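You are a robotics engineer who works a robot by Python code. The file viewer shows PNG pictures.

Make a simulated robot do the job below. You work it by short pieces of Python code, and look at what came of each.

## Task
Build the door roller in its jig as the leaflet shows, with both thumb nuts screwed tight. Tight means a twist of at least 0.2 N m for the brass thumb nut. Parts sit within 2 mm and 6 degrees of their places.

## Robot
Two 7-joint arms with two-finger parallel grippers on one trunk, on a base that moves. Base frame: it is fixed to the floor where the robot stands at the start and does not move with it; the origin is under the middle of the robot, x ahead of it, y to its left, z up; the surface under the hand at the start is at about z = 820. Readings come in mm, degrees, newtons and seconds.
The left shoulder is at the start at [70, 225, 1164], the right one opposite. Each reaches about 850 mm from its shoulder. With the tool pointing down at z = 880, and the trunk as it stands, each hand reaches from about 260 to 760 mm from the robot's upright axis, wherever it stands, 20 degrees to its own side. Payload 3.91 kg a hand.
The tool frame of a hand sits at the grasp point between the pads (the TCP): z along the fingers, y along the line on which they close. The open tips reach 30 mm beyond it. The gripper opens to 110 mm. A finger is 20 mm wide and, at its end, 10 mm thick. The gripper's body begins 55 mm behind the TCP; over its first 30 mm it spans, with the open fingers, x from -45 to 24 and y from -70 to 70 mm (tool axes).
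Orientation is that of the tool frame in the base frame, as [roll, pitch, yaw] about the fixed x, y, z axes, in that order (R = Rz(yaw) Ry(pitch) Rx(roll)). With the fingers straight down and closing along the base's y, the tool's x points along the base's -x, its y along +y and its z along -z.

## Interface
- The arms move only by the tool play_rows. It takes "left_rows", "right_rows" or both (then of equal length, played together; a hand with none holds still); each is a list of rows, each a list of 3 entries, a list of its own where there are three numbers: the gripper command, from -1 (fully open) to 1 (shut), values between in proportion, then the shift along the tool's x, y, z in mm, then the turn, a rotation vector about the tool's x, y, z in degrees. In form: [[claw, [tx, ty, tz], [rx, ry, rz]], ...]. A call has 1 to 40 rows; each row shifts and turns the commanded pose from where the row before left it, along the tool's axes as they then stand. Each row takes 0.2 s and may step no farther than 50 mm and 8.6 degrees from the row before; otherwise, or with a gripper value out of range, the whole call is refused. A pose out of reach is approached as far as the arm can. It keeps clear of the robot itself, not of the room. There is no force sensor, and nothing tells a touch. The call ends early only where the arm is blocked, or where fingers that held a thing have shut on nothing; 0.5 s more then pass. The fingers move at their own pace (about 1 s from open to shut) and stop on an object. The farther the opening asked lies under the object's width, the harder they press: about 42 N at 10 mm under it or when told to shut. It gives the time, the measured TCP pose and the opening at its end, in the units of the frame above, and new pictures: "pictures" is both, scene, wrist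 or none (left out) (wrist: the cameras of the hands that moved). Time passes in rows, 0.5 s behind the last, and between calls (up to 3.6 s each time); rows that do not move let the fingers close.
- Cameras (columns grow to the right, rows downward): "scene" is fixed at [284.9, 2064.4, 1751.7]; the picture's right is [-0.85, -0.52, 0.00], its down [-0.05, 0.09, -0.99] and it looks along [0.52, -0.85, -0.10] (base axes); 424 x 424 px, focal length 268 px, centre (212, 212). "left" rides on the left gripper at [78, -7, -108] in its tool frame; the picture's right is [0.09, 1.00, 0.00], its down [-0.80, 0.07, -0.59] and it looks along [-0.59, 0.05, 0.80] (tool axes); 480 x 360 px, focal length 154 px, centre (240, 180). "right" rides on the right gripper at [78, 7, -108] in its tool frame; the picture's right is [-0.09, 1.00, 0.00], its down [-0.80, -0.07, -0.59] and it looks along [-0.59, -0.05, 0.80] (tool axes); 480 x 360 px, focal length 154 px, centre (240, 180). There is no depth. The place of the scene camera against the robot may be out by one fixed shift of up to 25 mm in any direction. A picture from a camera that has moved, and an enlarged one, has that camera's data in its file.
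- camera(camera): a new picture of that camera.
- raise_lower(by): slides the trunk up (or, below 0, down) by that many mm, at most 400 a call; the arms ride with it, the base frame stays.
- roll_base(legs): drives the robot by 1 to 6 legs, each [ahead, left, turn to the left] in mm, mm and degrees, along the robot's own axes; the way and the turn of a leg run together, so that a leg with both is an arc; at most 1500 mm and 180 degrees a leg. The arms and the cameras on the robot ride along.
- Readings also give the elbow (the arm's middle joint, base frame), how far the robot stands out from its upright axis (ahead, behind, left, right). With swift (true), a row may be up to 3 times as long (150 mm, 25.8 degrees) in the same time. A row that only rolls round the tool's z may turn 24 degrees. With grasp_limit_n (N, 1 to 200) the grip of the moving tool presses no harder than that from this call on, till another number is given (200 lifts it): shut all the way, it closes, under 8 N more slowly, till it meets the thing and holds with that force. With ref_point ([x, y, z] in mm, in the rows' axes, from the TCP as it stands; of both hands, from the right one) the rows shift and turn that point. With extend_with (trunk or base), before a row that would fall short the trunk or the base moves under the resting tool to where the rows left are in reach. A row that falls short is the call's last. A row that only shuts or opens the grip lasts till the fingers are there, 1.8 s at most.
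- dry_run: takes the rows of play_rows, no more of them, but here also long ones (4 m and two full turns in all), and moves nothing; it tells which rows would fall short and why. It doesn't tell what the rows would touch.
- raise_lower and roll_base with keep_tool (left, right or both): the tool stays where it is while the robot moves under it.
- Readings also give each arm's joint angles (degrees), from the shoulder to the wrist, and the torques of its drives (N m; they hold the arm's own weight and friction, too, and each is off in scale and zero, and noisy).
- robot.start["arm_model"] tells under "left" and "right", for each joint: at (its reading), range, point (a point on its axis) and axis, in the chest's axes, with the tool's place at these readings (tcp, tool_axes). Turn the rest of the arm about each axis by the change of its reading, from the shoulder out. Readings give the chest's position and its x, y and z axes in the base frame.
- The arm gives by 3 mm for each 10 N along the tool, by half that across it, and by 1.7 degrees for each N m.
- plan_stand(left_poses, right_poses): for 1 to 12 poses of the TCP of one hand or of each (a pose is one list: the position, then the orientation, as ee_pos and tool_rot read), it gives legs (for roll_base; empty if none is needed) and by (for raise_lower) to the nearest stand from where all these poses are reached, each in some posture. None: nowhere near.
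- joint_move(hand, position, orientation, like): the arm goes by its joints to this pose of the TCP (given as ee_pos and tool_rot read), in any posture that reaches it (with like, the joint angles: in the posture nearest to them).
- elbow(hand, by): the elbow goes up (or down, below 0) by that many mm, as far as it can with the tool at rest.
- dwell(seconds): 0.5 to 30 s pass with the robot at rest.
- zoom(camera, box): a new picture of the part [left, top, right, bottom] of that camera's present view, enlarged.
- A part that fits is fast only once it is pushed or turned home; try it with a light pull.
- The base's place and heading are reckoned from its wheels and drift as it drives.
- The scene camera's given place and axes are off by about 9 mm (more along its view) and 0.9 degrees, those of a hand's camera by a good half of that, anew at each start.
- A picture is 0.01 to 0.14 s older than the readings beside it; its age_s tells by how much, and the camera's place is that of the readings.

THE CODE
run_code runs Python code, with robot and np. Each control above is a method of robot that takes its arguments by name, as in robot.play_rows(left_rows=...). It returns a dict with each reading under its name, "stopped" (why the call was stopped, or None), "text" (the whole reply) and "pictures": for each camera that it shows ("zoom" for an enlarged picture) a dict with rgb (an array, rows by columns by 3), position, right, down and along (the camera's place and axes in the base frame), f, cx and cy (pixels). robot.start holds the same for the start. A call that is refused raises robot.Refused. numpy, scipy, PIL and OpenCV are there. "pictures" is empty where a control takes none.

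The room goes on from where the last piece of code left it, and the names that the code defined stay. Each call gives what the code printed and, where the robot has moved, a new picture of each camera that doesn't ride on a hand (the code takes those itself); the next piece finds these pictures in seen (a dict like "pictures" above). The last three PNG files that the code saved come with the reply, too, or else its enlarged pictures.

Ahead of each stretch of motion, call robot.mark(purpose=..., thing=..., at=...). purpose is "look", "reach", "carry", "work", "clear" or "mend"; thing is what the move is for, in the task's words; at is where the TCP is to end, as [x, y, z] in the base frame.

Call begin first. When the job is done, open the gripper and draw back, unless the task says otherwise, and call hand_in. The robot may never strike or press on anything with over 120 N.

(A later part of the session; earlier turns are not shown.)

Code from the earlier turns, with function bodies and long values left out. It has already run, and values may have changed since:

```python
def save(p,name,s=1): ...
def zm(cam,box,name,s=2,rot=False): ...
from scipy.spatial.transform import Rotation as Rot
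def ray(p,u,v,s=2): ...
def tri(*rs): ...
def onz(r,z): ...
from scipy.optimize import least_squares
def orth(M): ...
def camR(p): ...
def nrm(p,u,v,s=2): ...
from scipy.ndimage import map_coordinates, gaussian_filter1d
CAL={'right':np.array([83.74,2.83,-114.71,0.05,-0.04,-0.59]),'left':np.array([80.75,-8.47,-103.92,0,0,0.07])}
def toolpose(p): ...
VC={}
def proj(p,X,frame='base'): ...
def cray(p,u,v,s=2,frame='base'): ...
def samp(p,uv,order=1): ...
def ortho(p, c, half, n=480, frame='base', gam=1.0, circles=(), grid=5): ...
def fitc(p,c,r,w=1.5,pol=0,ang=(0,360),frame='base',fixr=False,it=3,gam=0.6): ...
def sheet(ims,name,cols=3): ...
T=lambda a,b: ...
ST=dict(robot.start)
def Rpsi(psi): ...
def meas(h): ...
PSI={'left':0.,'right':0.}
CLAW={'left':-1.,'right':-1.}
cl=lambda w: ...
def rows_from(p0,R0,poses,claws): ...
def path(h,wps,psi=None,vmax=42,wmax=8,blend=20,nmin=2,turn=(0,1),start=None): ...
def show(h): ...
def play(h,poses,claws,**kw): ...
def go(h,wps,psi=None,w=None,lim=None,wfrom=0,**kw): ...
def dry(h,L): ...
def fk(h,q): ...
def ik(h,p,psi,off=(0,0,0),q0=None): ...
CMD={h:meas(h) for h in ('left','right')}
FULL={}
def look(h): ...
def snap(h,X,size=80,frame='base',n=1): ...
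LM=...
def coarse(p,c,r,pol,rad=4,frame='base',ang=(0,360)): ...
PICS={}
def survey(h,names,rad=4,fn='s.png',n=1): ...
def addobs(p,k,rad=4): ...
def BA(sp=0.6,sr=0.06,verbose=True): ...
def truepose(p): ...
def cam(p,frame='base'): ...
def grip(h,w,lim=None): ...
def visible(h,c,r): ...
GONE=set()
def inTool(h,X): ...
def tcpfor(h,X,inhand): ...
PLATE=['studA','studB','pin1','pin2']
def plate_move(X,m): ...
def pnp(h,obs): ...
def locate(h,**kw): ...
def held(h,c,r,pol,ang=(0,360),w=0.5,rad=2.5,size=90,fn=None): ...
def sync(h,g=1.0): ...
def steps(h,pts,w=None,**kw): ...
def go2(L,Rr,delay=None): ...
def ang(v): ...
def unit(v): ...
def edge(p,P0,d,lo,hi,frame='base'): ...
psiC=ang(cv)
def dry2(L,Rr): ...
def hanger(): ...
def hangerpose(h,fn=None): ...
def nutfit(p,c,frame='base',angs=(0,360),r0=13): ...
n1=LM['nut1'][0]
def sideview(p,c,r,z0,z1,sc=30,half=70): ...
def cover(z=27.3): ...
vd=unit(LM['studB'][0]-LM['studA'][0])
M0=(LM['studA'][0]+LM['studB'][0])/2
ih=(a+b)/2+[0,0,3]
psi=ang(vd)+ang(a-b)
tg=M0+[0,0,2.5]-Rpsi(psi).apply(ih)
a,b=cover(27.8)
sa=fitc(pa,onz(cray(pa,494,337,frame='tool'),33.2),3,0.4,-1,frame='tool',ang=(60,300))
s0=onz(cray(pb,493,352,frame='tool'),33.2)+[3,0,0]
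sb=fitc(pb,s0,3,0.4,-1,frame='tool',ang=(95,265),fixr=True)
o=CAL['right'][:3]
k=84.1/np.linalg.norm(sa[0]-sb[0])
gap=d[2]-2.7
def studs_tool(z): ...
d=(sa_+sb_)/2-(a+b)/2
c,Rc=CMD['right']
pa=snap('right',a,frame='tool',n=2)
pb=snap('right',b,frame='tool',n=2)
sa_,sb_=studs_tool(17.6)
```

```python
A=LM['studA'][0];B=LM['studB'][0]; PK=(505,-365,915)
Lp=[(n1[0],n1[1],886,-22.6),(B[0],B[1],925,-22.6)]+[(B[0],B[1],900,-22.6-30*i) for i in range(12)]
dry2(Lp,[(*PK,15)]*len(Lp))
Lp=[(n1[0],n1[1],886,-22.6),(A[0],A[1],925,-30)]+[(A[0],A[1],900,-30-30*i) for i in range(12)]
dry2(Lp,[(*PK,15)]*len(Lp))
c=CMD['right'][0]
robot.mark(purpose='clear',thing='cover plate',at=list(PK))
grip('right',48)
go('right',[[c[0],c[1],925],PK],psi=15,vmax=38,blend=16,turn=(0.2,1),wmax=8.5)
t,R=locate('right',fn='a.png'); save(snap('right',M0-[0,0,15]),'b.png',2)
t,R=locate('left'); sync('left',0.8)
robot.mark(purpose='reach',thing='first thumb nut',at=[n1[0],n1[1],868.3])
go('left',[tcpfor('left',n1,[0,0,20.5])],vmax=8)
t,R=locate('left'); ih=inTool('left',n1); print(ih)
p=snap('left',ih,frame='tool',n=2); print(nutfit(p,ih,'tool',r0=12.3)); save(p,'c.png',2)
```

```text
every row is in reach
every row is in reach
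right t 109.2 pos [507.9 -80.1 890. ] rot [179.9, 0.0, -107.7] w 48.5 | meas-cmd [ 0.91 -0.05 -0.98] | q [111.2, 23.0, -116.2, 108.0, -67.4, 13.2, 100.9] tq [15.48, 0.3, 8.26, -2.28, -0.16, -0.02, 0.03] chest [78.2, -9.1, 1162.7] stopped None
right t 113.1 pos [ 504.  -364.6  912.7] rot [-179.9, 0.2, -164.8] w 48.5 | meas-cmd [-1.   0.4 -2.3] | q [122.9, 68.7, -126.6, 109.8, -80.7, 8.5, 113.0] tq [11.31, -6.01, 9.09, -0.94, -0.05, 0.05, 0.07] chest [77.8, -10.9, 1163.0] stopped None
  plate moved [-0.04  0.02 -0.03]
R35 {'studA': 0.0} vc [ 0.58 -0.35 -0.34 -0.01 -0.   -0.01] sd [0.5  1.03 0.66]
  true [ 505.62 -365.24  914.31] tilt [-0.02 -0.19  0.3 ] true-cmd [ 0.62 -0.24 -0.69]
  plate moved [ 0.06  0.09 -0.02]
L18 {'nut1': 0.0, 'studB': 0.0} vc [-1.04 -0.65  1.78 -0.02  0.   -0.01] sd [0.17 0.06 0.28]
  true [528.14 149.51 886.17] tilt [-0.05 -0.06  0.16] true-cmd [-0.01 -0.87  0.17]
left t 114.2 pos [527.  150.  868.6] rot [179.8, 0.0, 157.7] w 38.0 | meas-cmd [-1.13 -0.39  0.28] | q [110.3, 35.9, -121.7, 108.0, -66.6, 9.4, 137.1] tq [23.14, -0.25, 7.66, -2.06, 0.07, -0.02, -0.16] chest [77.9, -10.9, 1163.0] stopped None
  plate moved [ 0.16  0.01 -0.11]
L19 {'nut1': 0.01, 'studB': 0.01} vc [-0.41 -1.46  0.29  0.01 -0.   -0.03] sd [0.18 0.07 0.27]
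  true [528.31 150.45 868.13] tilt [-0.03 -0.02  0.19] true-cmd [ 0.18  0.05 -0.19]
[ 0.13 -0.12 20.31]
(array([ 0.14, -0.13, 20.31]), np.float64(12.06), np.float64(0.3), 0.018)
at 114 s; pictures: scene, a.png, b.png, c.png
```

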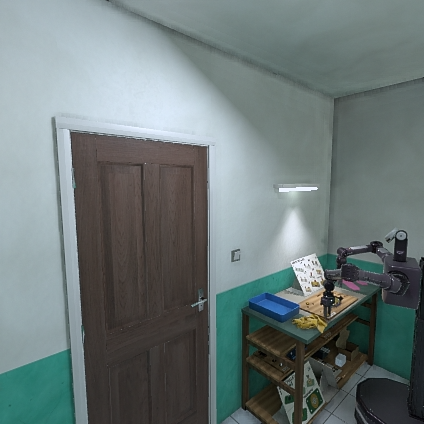

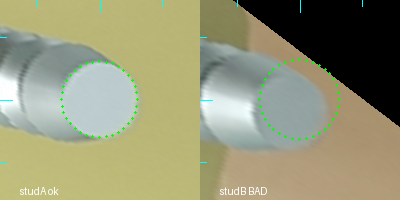

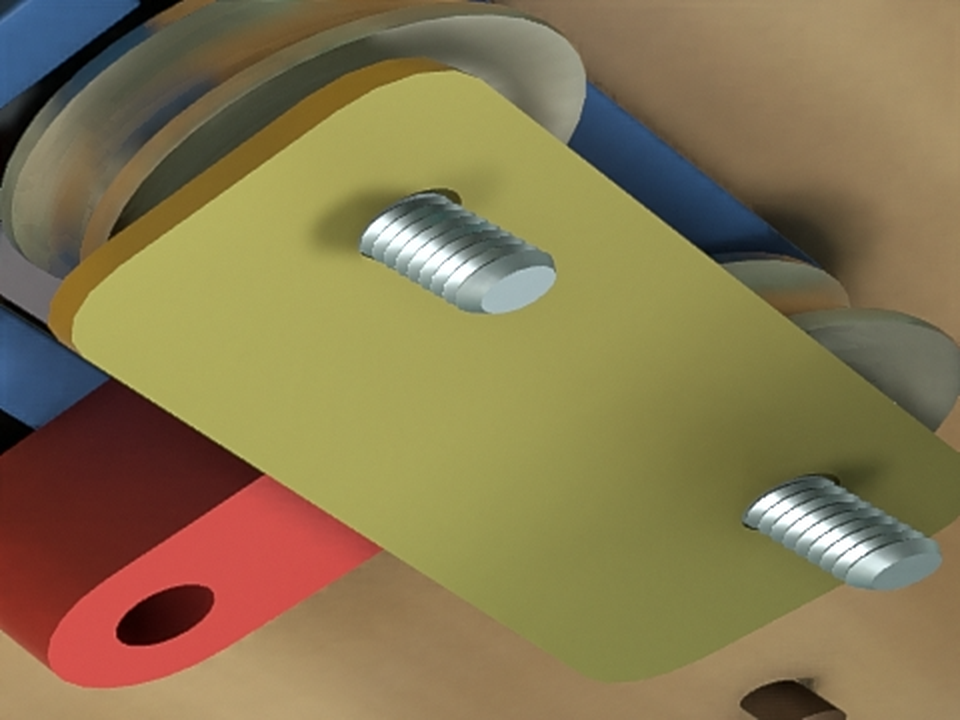

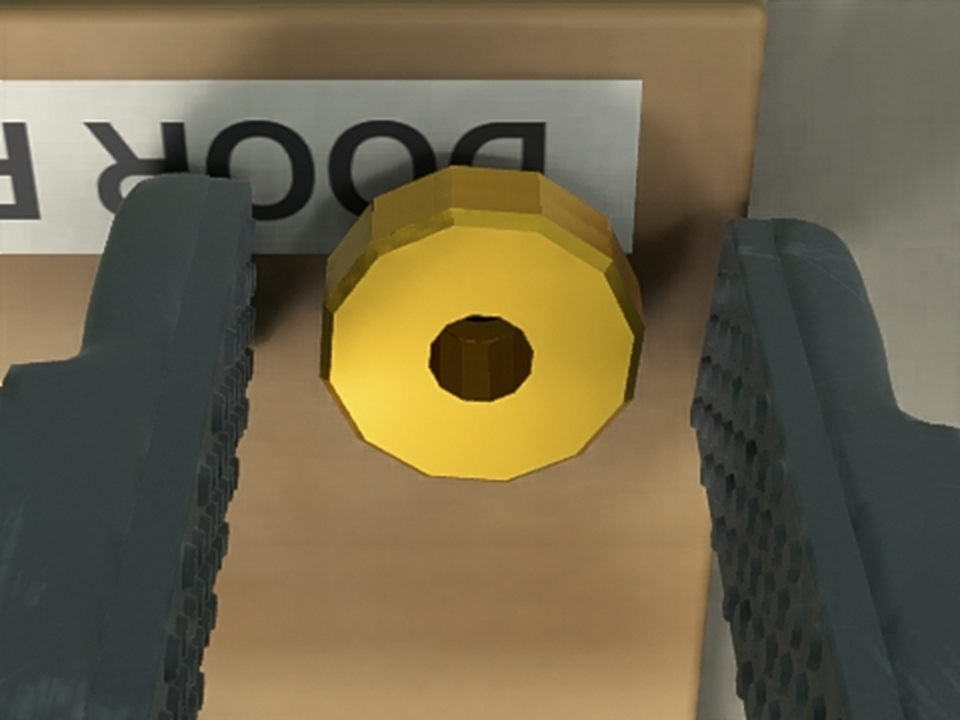

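```python
grip('left',0,20); GONE.add('nut1')
def nut_in_hand(z,fn=None,c0=(0,0)):
    p=snap('left',[0,0,z],frame='tool',n=2); c=coarse(p,np.array([*c0,z]),4.17,1,3,'tool')
    c,ap,a0,e=nutfit(p,c,'tool',r0=12.3); o=CAL['left'][:3]; cs=o+(c-o)*12.07/ap
    print('  nut',c,ap,a0,e,'by size',cs)
    if fn: save(p,fn,2)
    return c,cs,a0
look('left'); cn,cs,a0=nut_in_hand(20.3)
assert 23<ST['left_width']<27
ih=cn+[0,0,13.1]; B=LM['studB'][0]; c=CMD['left'][0]; psi=-15
tg=B+[0,0,3]-Rpsi(psi).apply(ih)+[0,0.8,0]
dry('left',[(c[0],c[1],925,-22.6),(*tg[:2],925,psi),(*tg[:2],895,psi)])
robot.mark(purpose='carry',thing='first thumb nut onto the left stud',at=[tg[0],tg[1],tg[2]-4.5])
go('left',[[c[0],c[1],926],[tg[0],tg[1],926],tg],psi=psi,vmax=28,blend=18,turn=(0.2,0.8))
t,R=locate('left',skip=['studB'],fn='c.png'); print('stud',inTool('left',LM['studB'][0]))
cn,cs,a0=nut_in_hand(20.3); save(snap('left',[0,0,33],frame='tool',n=2),'a.png',2)
look('right'); pr=snap('right',B,n=2); save(pr,'b.png',2)
```

```text
left t 115.9 pos [527.4 150.3 868.6] rot [-180.0, 0.0, 157.7] w 25.6 | meas-cmd [-0.73 -0.09  0.28] | q [110.1, 36.1, -121.5, 107.8, -66.6, 9.5, 136.8] tq [22.73, -1.43, 7.65, -1.58, 0.1, 0.03, -0.06] chest [77.7, -10.8, 1163.0] stopped None
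  nut [-0.04  0.   20.3 ] 12.08 29.9 0.022 by size [ 0.03 -0.   20.2 ]
every row is in reach
left t 119.2 pos [513.6 -38.3 909.8] rot [-180.0, 0.0, 165.1] w 25.5 | meas-cmd [-0.24 -0.47 -0.25] | q [108.6, 6.4, -109.1, 94.4, -71.7, 16.9, 162.8] tq [23.72, 1.82, 8.21, -3.34, -0.03, 0.23, -0.13] chest [77.8, -11.6, 1163.3] stopped None
  plate moved [-0.01  0.05 -0.02]
L21 {'studA': 0.0} vc [ 0.21 -0.81  0.61 -0.    0.    0.  ] sd [0.5  0.67 0.97]
  true [513.1  -38.47 909.62] tilt [0.07 0.05 0.17] true-cmd [-0.74 -0.64 -0.42]
stud [-0.83  0.04 35.98]
  nut [-0.04 -0.   20.3 ] 12.08 29.9 0.022 by size [ 0.03 -0.01 20.2 ]
at 119 s; pictures: scene, c.png, a.png, b.png
```

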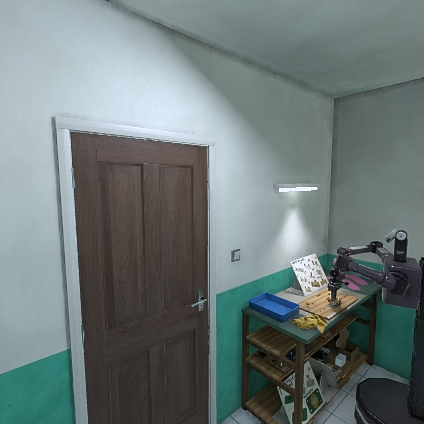

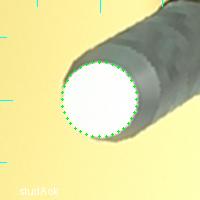

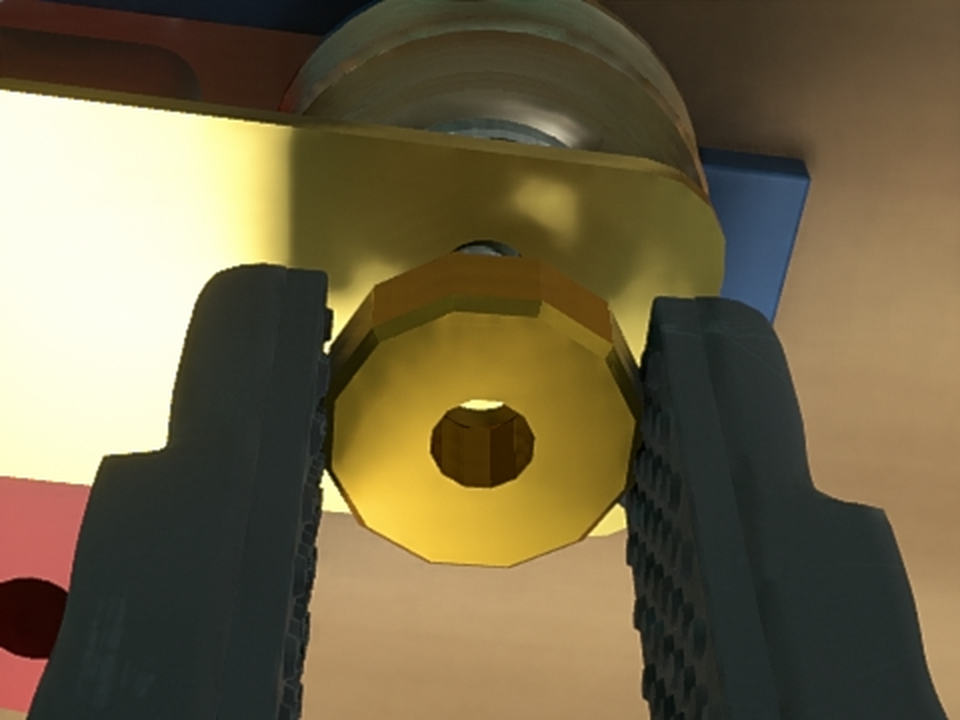

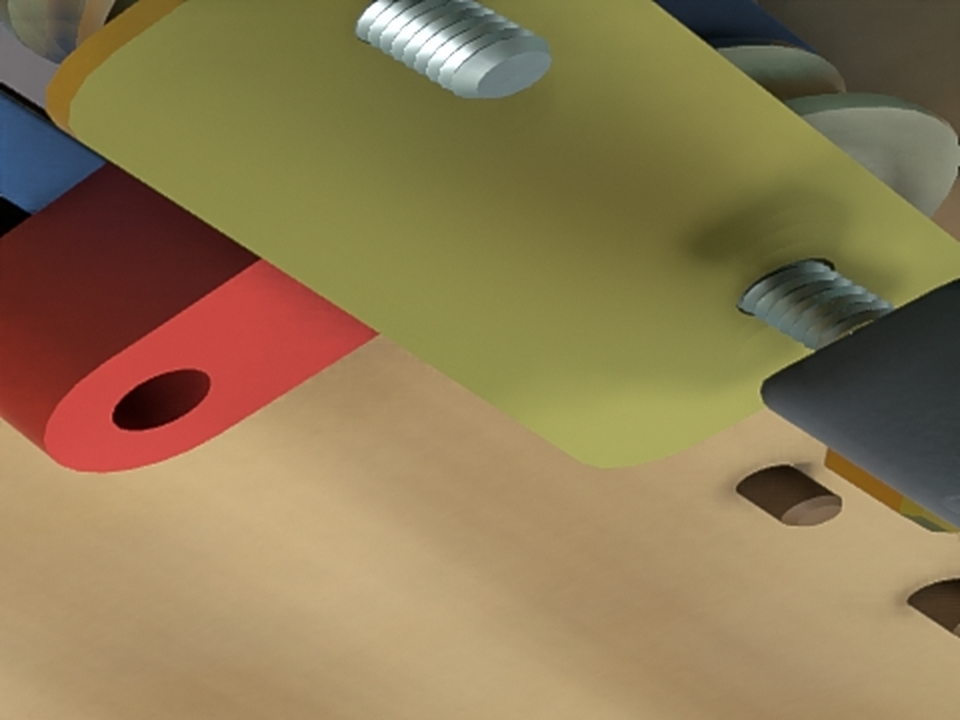

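```python
JO=np.array([507.8,-81.4,839.6]); JA=np.radians(-17.45); JU=np.array([np.cos(JA),np.sin(JA),0]); JV=np.array([-np.sin(JA),np.cos(JA),0])
# edges: (axis, sign, offset, range along)
ED={'far':['u',1,30.5,(-44,44)],'near':['u',-1,-30.5,(-44,44)],'endL':['v',1,74.5,(-8,8)],'endR':['v',-1,-74.5,(-8,8)],
    'farL':['v',1,46.2,(23,29)],'farR':['v',-1,-46.2,(23,29)],'nearL':['v',1,46.2,(-29,-23)],'nearR':['v',-1,-46.2,(-29,-23)],
    'eLf':['u',1,11,(67,73)],'eLn':['u',-1,-11,(67,73)],'eRf':['u',1,11,(-73,-67)],'eRn':['u',-1,-11,(-73,-67)]}
def edgepts(k):
    ax,sg,off,(lo,hi)=ED[k]; n_,t_=(JU,JV) if ax=='u' else (JV,JU)
    return JO+off*n_+np.arange(lo,hi+.1,2 if hi-lo>30 else 1)[:,None]*t_,n_*sg
def fence_meas(p,k,w=2.0):
    P,nn=edgepts(k); o=cam(p)[0]; s=np.arange(-w-1,w+1,0.05); out=[]
    for X in P:
        facing=(o-X)@nn/(o-X)[2]
        if 0<facing<0.22: continue
        uv=proj(p,X+s[:,None]*nn)
        if uv.min()<2 or uv[:,0].max()>478 or uv[:,1].max()>358: continue
        I=samp(p,uv); blue=(I[:,2]-I[:,0])/(I[:,2]+I[:,0]+10)
        sig=blue if facing<=0 else np.log(I[:,2]+8)
        g=-gaussian_filter1d(sig,3,order=1,mode='nearest'); i=20+g[20:-20].argmax()
        if blue[i-18:i-8].mean()<0.15: continue
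        if facing<=0 and not(blue[i+8:i+18].mean()<-0.08): continue
        if facing>0 and not(I[i+6:i+12,2].mean()<0.8*I[i-18:i-10,2].mean() and blue[i+6:i+12].mean()>-0.05): continue
        out.append((k,(uv[i]-[p['cx'],p['cy']])/p['f'],s[i],facing))
    return out
for k in ED:
    row=[]; done=set()
    for key,q in PICS.items():
        if key[0] in done or key[0] not in ('R1','L1','R4','R7','R8','R9','R10','L5','L6','L7','R19','R20','R24','L13','L14','L15'): continue
        m=fence_meas(q,k,3)
        if len(m)>=5: done.add(key[0]); row.append('%s %.2f(%.1f)'%(key[0],np.median([x[2] for x in m]),np.median([x[3] for x in m])))
    print(k,row)
```

```text
far ['R1 0.15(-0.3)', 'L1 0.10(-0.4)', 'R4 0.05(-0.6)', 'R8 0.05(-0.6)', 'R9 0.05(-0.6)', 'R10 -0.00(-0.7)', 'L5 0.10(-0.5)', 'L6 0.12(-0.5)', 'L7 0.10(-0.7)', 'R20 -0.00(-0.7)', 'R24 0.05(-0.6)', 'L13 -0.10(-0.6)', 'L14 -0.05(-0.6)', 'L15 -0.05(-0.6)']
near ['R4 -0.15(0.3)', 'R8 -0.10(0.3)', 'R9 -0.08(0.3)', 'R10 -0.10(0.3)', 'R20 -0.00(0.3)', 'R24 -0.15(0.3)']
endL ['R1 1.90(-0.5)', 'L1 2.20(0.5)', 'R4 1.85(-0.8)', 'L5 2.40(1.0)', 'L6 2.52(1.1)', 'L7 2.15(-0.0)', 'L13 2.10(-0.5)', 'L14 2.20(-0.5)', 'L15 2.00(-0.6)']
endR ['L1 1.65(-0.9)', 'R8 1.95(-0.4)', 'R9 1.90(-0.4)', 'R10 1.95(-0.5)', 'R24 2.00(-0.4)', 'L13 1.75(-0.4)', 'L14 1.70(-0.4)', 'L15 1.80(-0.5)']
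farL ['R1 0.15(-0.5)', 'L1 0.40(0.6)', 'R4 0.10(-0.6)', 'L5 0.80(1.1)', 'L6 0.75(1.3)', 'R19 0.05(-0.7)', 'L13 0.35(-0.4)', 'L14 0.45(-0.3)', 'L15 0.25(-0.4)']
farR ['R1 0.35(0.2)', 'L1 -0.10(-0.8)', 'R8 0.20(-0.2)', 'R9 0.15(-0.3)', 'R10 0.25(-0.3)', 'L5 -0.50(-1.7)', 'L6 -0.00(-2.0)', 'R24 0.25(-0.3)', 'L13 -0.05(-0.2)', 'L14 -0.10(-0.2)', 'L15 0.05(-0.3)']
nearL ['R1 0.25(-0.5)', 'L1 0.50(0.6)', 'R4 0.20(-0.6)']
nearR ['R1 0.40(0.2)', 'L1 -0.10(-0.8)', 'R8 0.20(-0.2)']
eLf ['R1 1.50(-0.2)', 'L1 1.45(-0.3)', 'L5 1.45(-0.3)', 'L6 1.45(-0.4)', 'L13 1.20(-0.4)', 'L14 1.30(-0.4)']
eLn ['L1 1.05(0.3)', 'R4 1.10(0.4)']
eRf ['R1 1.45(-0.2)', 'L1 1.30(-0.3)', 'R8 1.30(-0.5)', 'R9 1.30(-0.5)', 'R10 1.30(-0.6)', 'R20 1.25(-0.6)', 'R24 1.35(-0.5)', 'L13 1.25(-0.4)', 'L14 1.20(-0.4)', 'L15 1.25(-0.5)']
eRn ['L1 1.20(0.3)', 'R8 1.25(0.4)', 'R9 1.25(0.4)', 'L13 1.25(0.3)', 'L14 1.30(0.3)']
at 119 s; pictures: none, as the robot has not moved
```

```python
JO[2]=839.33
for k,v in dict(far=30.68,near=-30.3,endL=76.7,endR=-76.5,farL=46.6,farR=-46.45,nearL=46.55,nearR=-46.45,eLf=12.5,eLn=-12.0,eRf=12.42,eRn=-12.15).items(): ED[k][2]=v
def locate2(h,circ=('studA',),new=True,quiet=False):
    if new: look(h)
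    F=FULL[h]; v=F['view']; pics=[]
    for X in [JO+a*JU+b*JV for a,b in ((0,72),(0,-72),(28,36),(28,-36),(-28,32),(-28,-32))]:
        uv=proj(F,X)
        if -20<uv[0]<500 and -20<uv[1]<260: pics.append(snap(h,X,size=100))
    M=[m for p in pics for k in ED for m in fence_meas(p,k,3)]
    obs={}
    for k in circ:
        c,r,pol=LM[k]
        if visible(h,c,r)<0.99: continue
        p=snap(h,c); cc,rr,e=fitc(p,coarse(p,c,r,0 if k[:4]=='stud' else pol,3.5),r,0.35,0)
        if e<0.07 and abs(rr-r)<0.12: obs[k]=(proj(p,cc)-[p['cx'],p['cy']])/p['f']
    Z=np.array([np.r_[m[1],1] for m in M]); N=np.array([edgepts(m[0])[1] for m in M]); O=np.array([abs(ED[m[0]][2]) for m in M]); K=[m[0] for m in M]
    Wt=np.array([np.sqrt((4 if k in('far','near') else 1.5)/max(K.count(k),5)) for k in K])
    def f(d,det=False):
        VC[v]=d[:6].copy(); o,R=cam(F); D=Z@R.T; X=o+D*((JO[2]-o[2])/D[:,2])[:,None]; e=((X-JO)*N).sum(1)-O
        if det: return e
        e=e/0.12; out=[Wt*e/(1+e*e/4)**.4,d/[1.2,1.2,1.2,.06,.06,.06,.25,.25,.25]]
        for k,z in obs.items():
            c=((plate_move(LM[k][0],d[6:]) if k in PLATE else LM[k][0])-o)@R; out.append((c[:2]/c[2]-z)*c[2]**2/np.linalg.norm(c)/0.05)
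        return np.concatenate(out)
    s=least_squares(f,np.zeros(9)); e=f(s.x,True); sd=np.sqrt(np.diag(np.linalg.inv(s.jac.T@s.jac)))
    newp={k:plate_move(LM[k][0],s.x[6:]) for k in PLATE}
    for k in PLATE: LM[k][0]=newp[k]
    t,R=truepose(F)
    if not quiet: print(v,{k:(K.count(k),round(float(np.median(e[np.array(K)==k])),2)) for k in set(K)},list(obs),'plate',s.x[6:])
    print('  ',v,'true',t,'sd',sd[:3],'tilt',np.degrees((Rot.from_matrix(R)*Rpsi(PSI[h]).inv()).as_rotvec()),'true-cmd',t-CMD[h][0]); return t,R
t,R=locate2('left',new=False); print('stud',inTool('left',LM['studB'][0]),LM['studA'][0],LM['studB'][0])
t,R=locate2('right',new=False)
```

```text
L21 {'nearR': (2, 0.04), 'eRn': (12, -0.11), 'endL': (39, -0.0), 'eLn': (21, 0.07), 'endR': (9, -0.06), 'near': (64, 0.02)} ['studA'] plate [ 0.09 -0.23  0.12]
   L21 true [513.19 -38.48 910.09] sd [0.11 0.12 0.16] tilt [0.08 0.04 0.1 ] true-cmd [-0.65 -0.65  0.04]
stud [-0.8  -0.17 36.44] [ 488.42 -119.    873.62] [513.89 -38.8  873.65]
R36 {'far': (101, -0.01), 'eRf': (42, 0.16), 'eRn': (28, -0.02), 'endR': (72, 0.01), 'near': (102, 0.01), 'farR': (42, -0.01)} ['studA'] plate [-0.07  0.02 -0.05]
   R36 true [ 505.76 -364.47  913.99] sd [0.26 0.34 0.37] tilt [-0.02 -0.19  0.3 ] true-cmd [ 0.76  0.53 -1.01]
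at 119 s; pictures: 589_zoom.png, 590_zoom.png, 591_zoom.png
```

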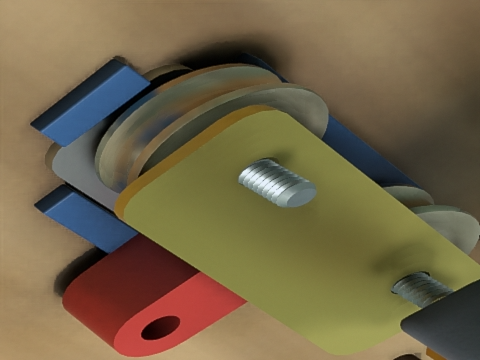

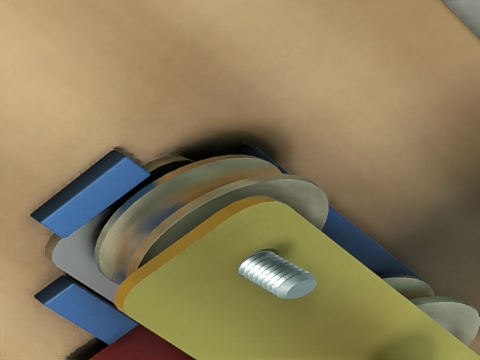

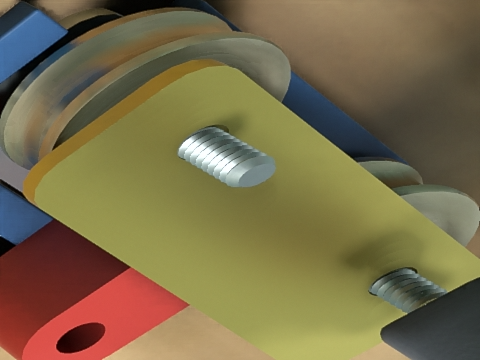

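```python
ih=np.array([0,0,33.4]); sync('left',0.8); B=LM['studB'][0].copy()
steps('left',[tcpfor('left',B-[0,0,d],ih) for d in (-1.8,-0.8,0.2,1.3,2.5,3.5)])
t,R=locate2('left'); s=inTool('left',LM['studB'][0]); cn,cs,a0=nut_in_hand(20.3); print('stud',s,'depth',cs[2]+13.1-s[2])
save(snap('left',[0,0,33],frame='tool',n=2),'a.png',2)
```

```text
left t 120.5 pos [514.5 -38.6 902.5] rot [-180.0, -0.2, 165.0] w 25.5 | meas-cmd [ 0.61  0.24 -1.05] | q [107.8, 6.1, -109.6, 93.7, -71.3, 16.5, 162.3] tq [24.6, 3.72, 7.31, -5.06, 0.02, -0.77, -0.13] chest [77.6, -11.7, 1163.3] stopped None
L22 {'eRn': (10, -0.06), 'endL': (36, 0.0), 'eLn': (18, 0.05), 'endR': (6, -0.01), 'near': (52, 0.01)} ['studA'] plate [0.12 0.08 0.07]
   L22 true [514.26 -38.73 903.18] sd [0.1  0.11 0.16] tilt [0.01 0.23 0.05] true-cmd [ 0.37  0.1  -0.37]
  nut [-0.06  0.01 20.3 ] 12.09 30.0 0.024 by size [ 0.08 -0.01 20.09]
stud [ 0.2  -0.02 29.53] depth 3.6597885944511432
at 121 s; pictures: scene, a.png
```

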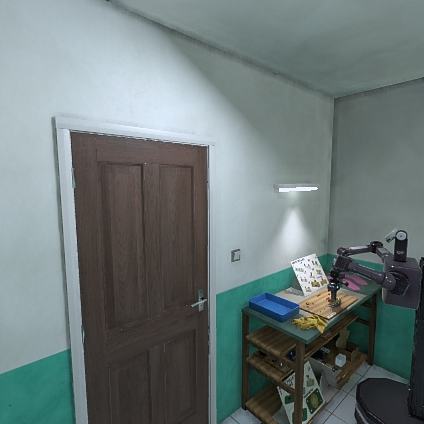

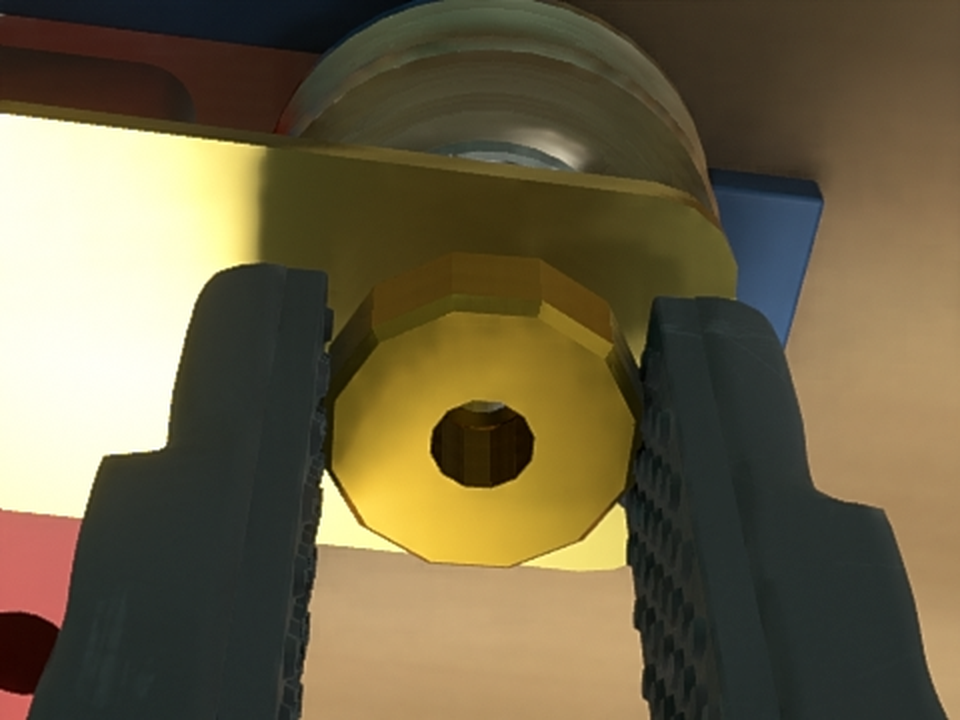

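```python
c=CMD['left'][0]
robot.mark(purpose='work',thing='first thumb nut',at=[c[0],c[1],895.5])
steps('left',[c-[0.1,0,1],c-[0.2,0,2]])
t,R=locate2('left'); s=inTool('left',LM['studB'][0]); cn,cs,a0=nut_in_hand(20.3); print('stud',s,'depth',cs[2]+13.1-s[2])
save(snap('left',[0,0,20],frame='tool',n=3,size=40),'a.png',2)
```

```text
left t 121.3 pos [514.6 -39.1 901. ] rot [179.9, -0.2, 165.1] w 25.5 | meas-cmd [ 0.91 -0.26 -0.55] | q [107.6, 6.0, -109.6, 93.6, -71.2, 16.3, 162.4] tq [24.95, 3.16, 8.13, -3.44, 0.2, -0.51, -0.1] chest [77.7, -11.6, 1163.3] stopped None
L23 {'nearR': (2, 0.08), 'eRn': (12, -0.05), 'endL': (37, -0.05), 'eLn': (21, 0.02), 'endR': (9, -0.02), 'near': (54, 0.02), 'nearL': (2, 0.25)} ['studA'] plate [0.13 0.04 0.08]
   L23 true [514.55 -38.74 902.07] sd [0.1  0.11 0.16] tilt [0.07 0.2  0.15] true-cmd [0.86 0.09 0.53]
  nut [-0.07  0.01 20.3 ] 12.09 30.0 0.029 by size [ 0.07 -0.   20.09]
stud [ 0.45 -0.05 28.43] depth 4.7614367656618946
at 121 s; pictures: scene, a.png
```

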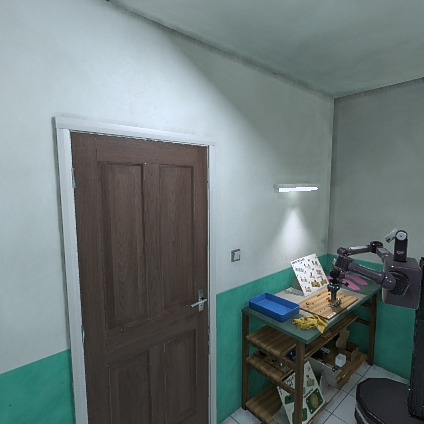

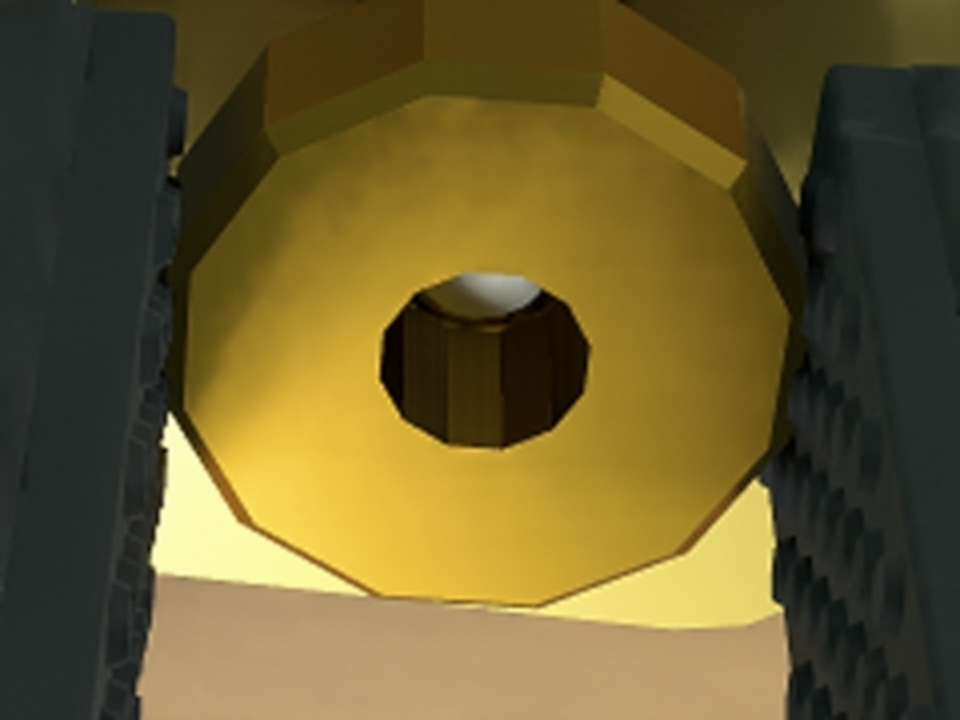

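```python
c=CMD['left'][0]
steps('left',[c-[0.4,0,1.8]])
t,R=locate2('left'); s=inTool('left',LM['studB'][0]); cn,cs,a0=nut_in_hand(20.3); print('stud',s,'depth',cs[2]+13.1-s[2])
save(snap('left',[0,0,20],frame='tool',n=3,size=40),'a.png',2)
```

```text
left t 121.7 pos [515.3 -39.  899.6] rot [-180.0, -0.1, 165.1] w 25.5 | meas-cmd [ 2.01 -0.16 -0.15] | q [107.4, 6.2, -109.7, 93.8, -71.0, 16.0, 162.4] tq [25.38, 3.35, 7.75, -3.39, -0.09, -0.19, -0.22] chest [77.7, -11.7, 1163.3] stopped None
L24 {'nearR': (2, 0.1), 'eRn': (10, -0.06), 'endL': (36, -0.01), 'eLn': (21, 0.02), 'endR': (6, -0.02), 'near': (53, 0.01), 'nearL': (2, 0.3)} ['studA'] plate [0.07 0.1  0.02]
   L24 true [514.34 -38.54 900.39] sd [0.1  0.11 0.16] tilt [-0.02  0.13  0.13] true-cmd [1.05 0.3  0.65]
  nut [-0.1   0.02 20.3 ] 12.11 29.8 0.048 by size [ 0.17 -0.01 19.88]
stud [ 0.21 -0.04 26.75] depth 6.235689146687257
at 122 s; pictures: scene, a.png
```

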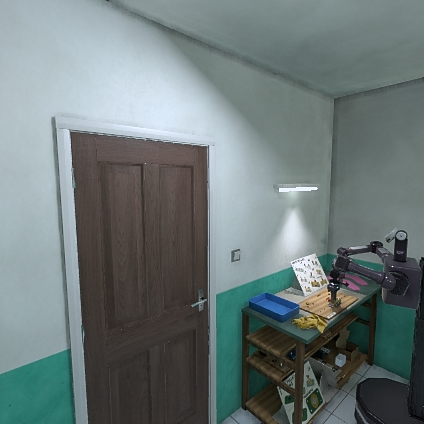

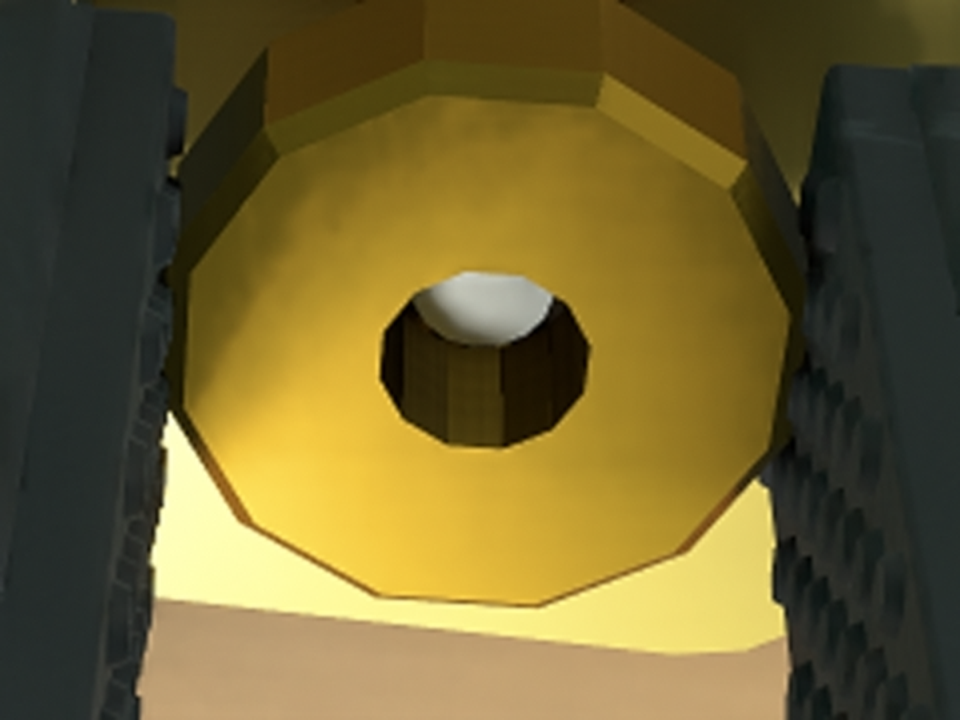

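```python
def nutstate(z=20.3,stud='studB',circ=('studA',),fn='a.png'):
    t,R=locate2('left',circ=circ,quiet=True); cn,cs,a0=nut_in_hand(z)
    W=t+R@cs; print('  nut top',W,'over stud top %.2f'%(W[2]-LM[stud][0][2]),'stud in tool',inTool('left',LM[stud][0]))
    if fn: save(snap('left',[0,0,22],frame='tool',n=2,size=70),fn,2)
    return W,cs,a0
c=CMD['left'][0]
steps('left',[c-[0,0,1.7],c-[0,0,3.3],c-[0,0,4.5]])
nutstate();
```

```text
left t 122.4 pos [515.2 -39.  899.5] rot [-179.9, 0.1, 165.1] w 25.5 | meas-cmd [ 1.91 -0.16  4.25] | q [107.3, 6.0, -109.7, 93.5, -71.1, 15.8, 162.3] tq [19.5, 0.61, 5.49, -1.37, 0.37, 0.02, -0.05] chest [75.7, -10.6, 1162.2] stopped None
   L25 true [514.17 -38.69 900.24] sd [0.11 0.11 0.17] tilt [ 0.11 -0.15  0.22] true-cmd [0.88 0.14 4.99]
  nut [-0.12  0.03 20.3 ] 12.11 29.7 0.046 by size [ 0.15 -0.   19.88]
  nut top [514.07 -38.62 880.35] over stud top 6.70 stud in tool [ 0.24  0.18 26.59]
at 122 s; pictures: scene, a.png
```

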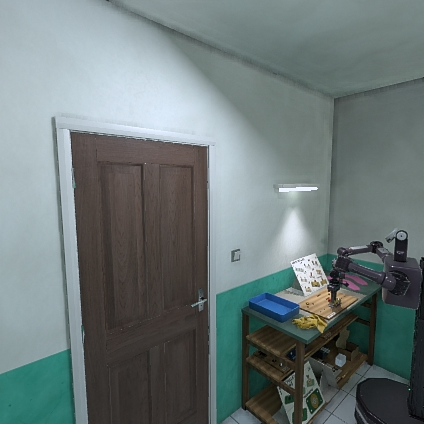

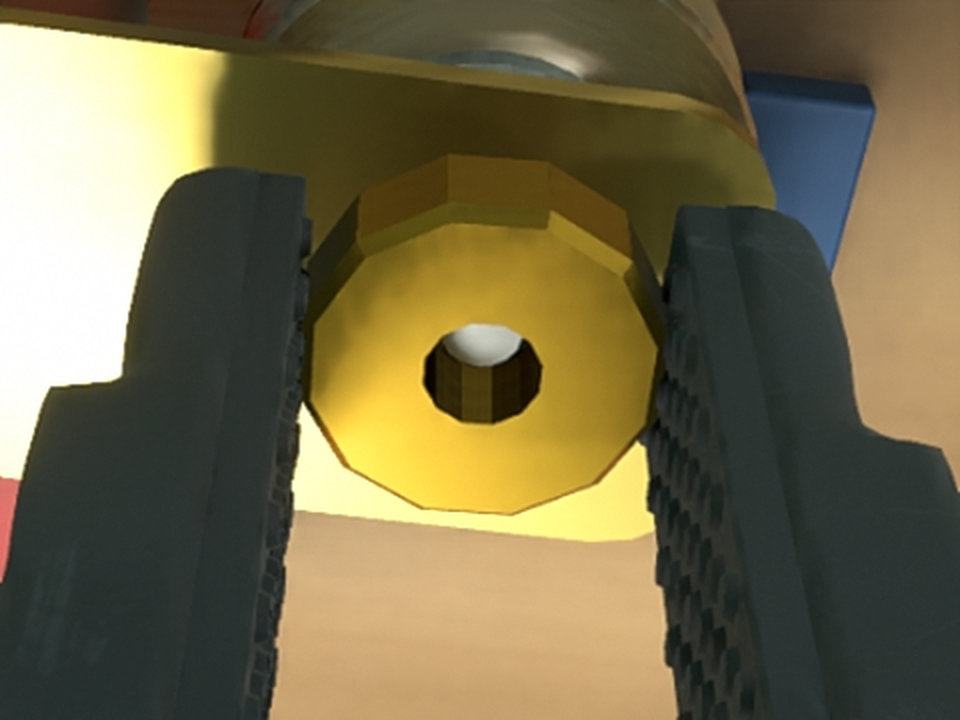

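```python
def roll(h,dpsi,pre=None,w=None,lim=None,step=23.8,post=None):
    c,_=CMD[h]; poses=[]
    if pre is not None: c=np.array(pre,float); poses.append((c,Rpsi(PSI[h])))
    n=int(np.ceil(abs(dpsi)/step))
    poses+=[(c,Rpsi(PSI[h]+dpsi*(i+1)/n)) for i in range(n)]
    if post is not None: poses.append((np.array(post,float),poses[-1][1]))
    claws=[CLAW[h] if w is None else cl(w)]*len(poses)
    rows=[[r[0],[round(x,4) for x in r[1]],[round(x,4) for x in r[2]]] for r in rows_from(*CMD[h],poses,claws)]
    d=robot.dry_run(**{h+'_rows':rows})['text']; assert d.startswith('every'),d
    r=robot.play_rows(**{h+'_rows':rows},**({'grasp_limit_n':lim} if lim else {})); ST.update(r)
    CMD[h]=poses[-1]; CLAW[h]=claws[-1]; PSI[h]+=dpsi; show(h)
    if r['stopped']: print(r['text'])
    return r
c=CMD['left'][0]
roll('left',-330,pre=c+[0.3,0,2.5])
nutstate();
look('right'); save(snap('right',M0-[0,0,10]),'b.png',2)
```

```text
left t 125.9 pos [514.9 -38.4 898.8] rot [180.0, 0.0, -165.0] w 25.5 | meas-cmd [1.31 0.44 1.05] | q [129.3, -6.1, -135.2, 99.4, -35.7, 31.4, -150.2] tq [21.31, 4.57, 3.42, -6.08, 0.11, -0.4, -0.17] chest [77.0, -12.1, 1162.5] stopped None
   L26 true [514.47 -38.9  899.09] sd [0.1  0.11 0.2 ] tilt [-0.04 -0.04  0.01] true-cmd [ 0.88 -0.06  1.34]
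  nut [-0.26 -0.   20.3 ] 12.15 29.8 0.051 by size [ 0.28 -0.06 19.47]
  nut top [514.23 -39.04 879.61] over stud top 5.97 stud in tool [ 0.32  0.52 25.44]
at 126 s; pictures: scene, a.png, b.png
```

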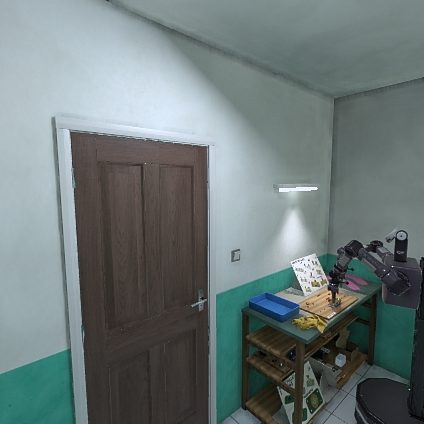

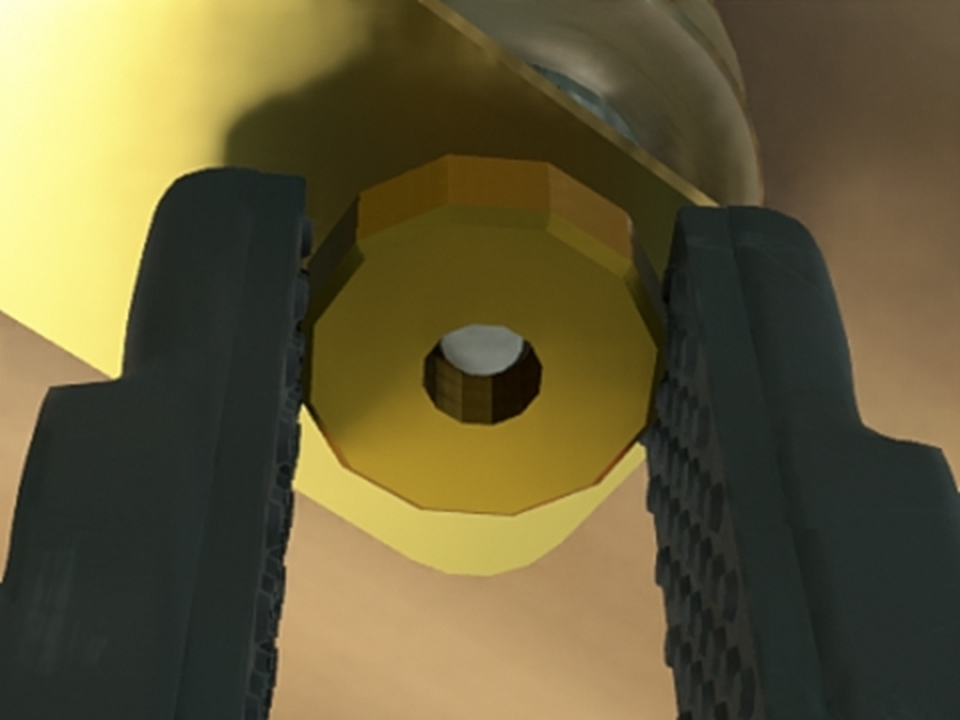

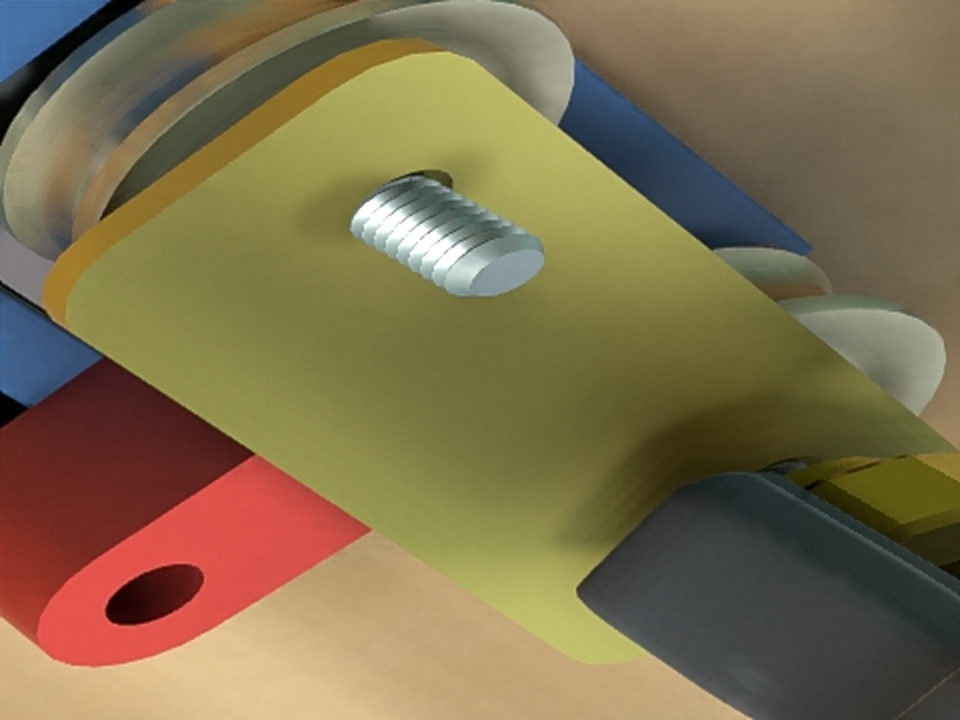

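```python
grip('left',35)
roll('left',330)
W,cs,a0=nutstate(19.8,fn='b.png')
```

```text
left t 126.8 pos [514.9 -38.9 897.1] rot [179.9, 0.0, -165.0] w 35.3 | meas-cmd [ 1.31 -0.06 -0.65] | q [129.2, -6.2, -135.3, 99.3, -35.6, 31.4, -150.1] tq [23.12, 6.45, 4.67, -5.7, 0.09, -0.01, -0.06] chest [78.6, -12.3, 1162.6] stopped None
left t 130.2 pos [515.2 -38.6 896.6] rot [179.8, -0.3, 165.2] w 35.3 | meas-cmd [ 1.61  0.24 -1.15] | q [104.6, 6.5, -107.5, 92.6, -73.7, 13.9, 161.0] tq [24.18, 2.36, 8.21, -2.23, -0.02, -0.01, -0.16] chest [78.4, -10.6, 1164.3] stopped None
   L27 true [515.28 -38.59 896.99] sd [0.1  0.1  0.15] tilt [0.23 0.27 0.28] true-cmd [ 1.69  0.25 -0.75]
  nut [-0.48 -0.18 19.8 ] 12.37 0.6 0.061 by size [ 1.52 -0.39 16.76]
  nut top [513.64 -38.51 880.24] over stud top 6.59 stud in tool [ 1.08 -0.41 23.35]
at 130 s; pictures: scene, b.png
```

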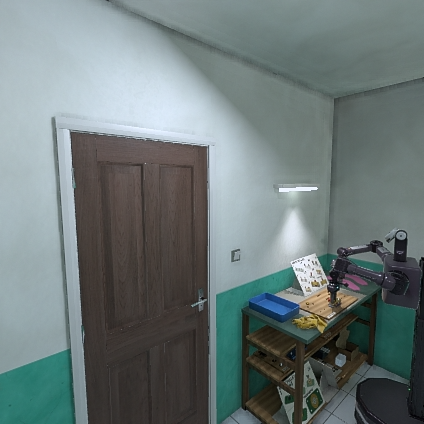

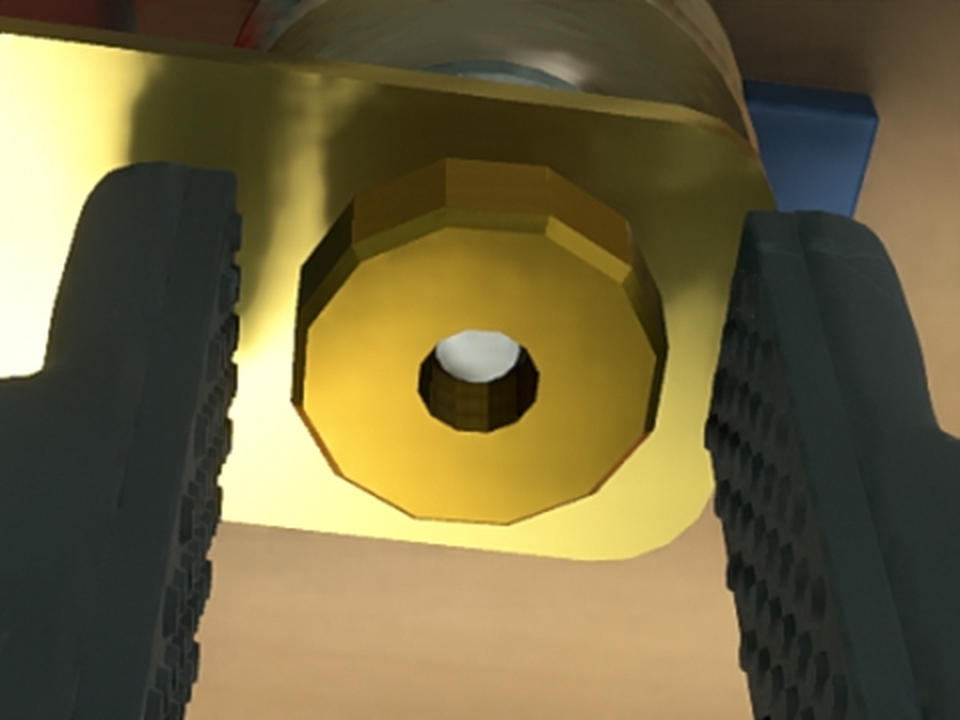

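```python
def seq(h,items,lim=None):
    poses=[(np.array(p,float),Rpsi(a)) for p,a,w in items]; claws=[cl(w) for p,a,w in items]
    rows=[[r[0],[round(x,4) for x in r[1]],[round(x,4) for x in r[2]]] for r in rows_from(*CMD[h],poses,claws)]
    d=robot.dry_run(**{h+'_rows':rows})['text']; assert d.startswith('every'),d
    r=robot.play_rows(**{h+'_rows':rows},**({'grasp_limit_n':lim} if lim else {})); ST.update(r)
    CMD[h]=poses[-1]; CLAW[h]=claws[-1]; PSI[h]=items[-1][1]; show(h)
    if r['stopped']: print(r['text'])
    assert not r['stopped']
def turns(c,a0,d,w,step=23.8):
    n=int(np.ceil(abs(d)/step)); return [(c,a0+d*(i+1)/n,w) for i in range(n)]
def stroke(stud,ztop,d=300,zin=20.3,da=0):
    sync('left',0.8); S=LM[stud][0]; c=tcpfor('left',[S[0],S[1],ztop],[0.2,0,zin]); a=PSI['left']+da; dz=1.25*d/360
    seq('left',[(c,a,35),(c,a,0),(c-[0,0,dz+0.1],a,0)]+turns(c-[0,0,dz+0.1],a,-d,0),lim=20); return ztop-dz
def back(d=300):
    c=CMD['left'][0]; a=PSI['left']; seq('left',[(c,a,35)]+turns(c,a,d,35))
zt=878.9
for i in range(3):
    zt=stroke('studB',zt); W,cs,a0=nutstate(fn='a.png'); print('expected top',zt)
    if abs((a0+15)%30-15)>2 or abs(ST['left_joint torques'][6])>0.33: print('resistance'); break
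    back(); W,cs,a0=nutstate(fn='b.png')
    if abs((a0+15)%30-15)>3: print('nut turned'); break
look('right'); save(snap('right',M0-[0,0,10]),'c.png',2)
```

```text
left t 135.2 pos [514.  -39.1 897.4] rot [179.9, -0.1, -135.1] w 25.4 | meas-cmd [-0.31 -0.35 -0.66] | q [126.4, -3.7, -131.8, 99.0, -41.3, 29.6, -123.2] tq [25.28, 6.66, 5.32, -6.56, -0.18, 0.2, -0.06] chest [78.5, -12.4, 1164.4] stopped None
   L28 true [513.76 -39.26 898.2 ] sd [0.12 0.1  0.21] tilt [ 0.01  0.09 -0.05] true-cmd [-0.54 -0.51  0.15]
  nut [-0.79 -0.03 20.3 ] 12.17 0.5 0.077 by size [-0.11 -0.1  19.27]
  nut top [513.88 -39.25 878.94] over stud top 5.29 stud in tool [-0.71  0.36 24.56]
expected top 877.8583333333333
left t 138.9 pos [514.1 -37.6 898.6] rot [179.9, -0.1, 165.2] w 35.4 | meas-cmd [-0.21  1.15  0.54] | q [105.4, 6.6, -107.5, 93.1, -73.6, 14.2, 161.4] tq [24.51, 2.4, 7.9, -2.52, 0.09, 0.18, -0.18] chest [77.8, -12.5, 1163.0] stopped None
   L29 true [514.64 -38.36 899.2 ] sd [0.1  0.11 0.15] tilt [0.22 0.1  0.13] true-cmd [0.34 0.39 1.15]
  nut [ 0.98 -0.38 20.3 ] 12.06 1.0 0.056 by size [ 0.91 -0.37 20.4 ]
  nut top [513.63 -38.41 878.8 ] over stud top 5.16 stud in tool [ 0.55 -0.42 25.56]
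left t 143.7 pos [513.2 -39.2 896.1] rot [-180.0, 0.1, -135.2] w 25.4 | meas-cmd [-0.99 -0.54 -0.92] | q [126.9, -4.5, -132.7, 99.0, -40.0, 29.8, -122.6] tq [21.47, 4.13, 4.65, -5.63, 0.21, 0.15, -0.18] chest [78.6, -12.1, 1163.4] stopped None
   L30 true [513.79 -39.13 897.71] sd [0.12 0.1  0.21] tilt [ 0.01 -0.02 -0.2 ] true-cmd [-0.4  -0.47  0.69]
  nut [-0.29 -0.05 20.3 ] 12.11 0.4 0.081 by size [-0.02 -0.08 19.88]
  nut top [513.87 -39.17 877.83] over stud top 4.18 stud in tool [-0.56  0.38 24.06]
expected top 876.8166666666667
left t 147.8 pos [513.7 -38.  895.4] rot [-180.0, -0.3, 165.0] w 35.3 | meas-cmd [-0.49  0.66 -1.62] | q [105.2, 6.5, -108.2, 93.1, -72.8, 14.2, 161.2] tq [23.9, 2.59, 7.77, -2.26, 0.11, 0.02, -0.22] chest [78.4, -11.9, 1163.4] stopped None
   L31 true [514.16 -38.34 895.85] sd [0.1  0.1  0.15] tilt [ 0.13  0.3  -0.06] true-cmd [-0.03  0.32 -1.16]
  nut [-0.99 -0.29 20.3 ] 12.28 0.6 0.07 by size [ 0.43 -0.43 18.15]
  nut top [513.54 -38.6  877.71] over stud top 4.06 stud in tool [ 0.02 -0.4  22.21]
left t 153.1 pos [513.3 -38.1 895.8] rot [-179.9, 0.1, -134.8] w 25.4 | meas-cmd [-0.91  0.67 -0.17] | q [126.6, -4.2, -132.3, 99.2, -40.6, 29.4, -122.4] tq [22.72, 5.49, 5.41, -4.85, -0.01, 0.62, -0.03] chest [78.7, -12.2, 1163.6] stopped None
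   L32 true [513.74 -38.7  896.4 ] sd [0.14 0.14 0.34] tilt [ 0.02 -0.12  0.08] true-cmd [-0.47  0.07  0.43]
  nut [-0.1  -0.04 20.3 ] 12.13 0.4 0.066 by size [ 0.3  -0.09 19.68]
  nut top [513.63 -38.97 876.72] over stud top 3.08 stud in tool [-0.35  0.12 22.76]
expected top 875.7750000000001
left t 156.8 pos [513.2 -36.2 896.4] rot [179.9, -0.3, 165.2] w 35.6 | meas-cmd [-1.01  2.57  0.43] | q [106.3, 6.5, -109.1, 93.7, -71.9, 15.2, 162.0] tq [24.75, 2.2, 7.63, -2.41, 0.11, 0.24, -0.23] chest [78.4, -12.0, 1163.0] stopped None
   L33 true [513.39 -36.94 897.03] sd [0.11 0.11 0.19] tilt [0.14 0.27 0.16] true-cmd [-0.83  1.83  1.06]
  nut [ 0.2  -1.34 20.3 ] 12.03 0.5 0.041 by size [-0.07 -1.32 20.72]
  nut top [513.02 -38.18 876.31] over stud top 2.67 stud in tool [-1.05 -1.35 23.38]
at 157 s; pictures: scene, a.png, b.png, c.png
```

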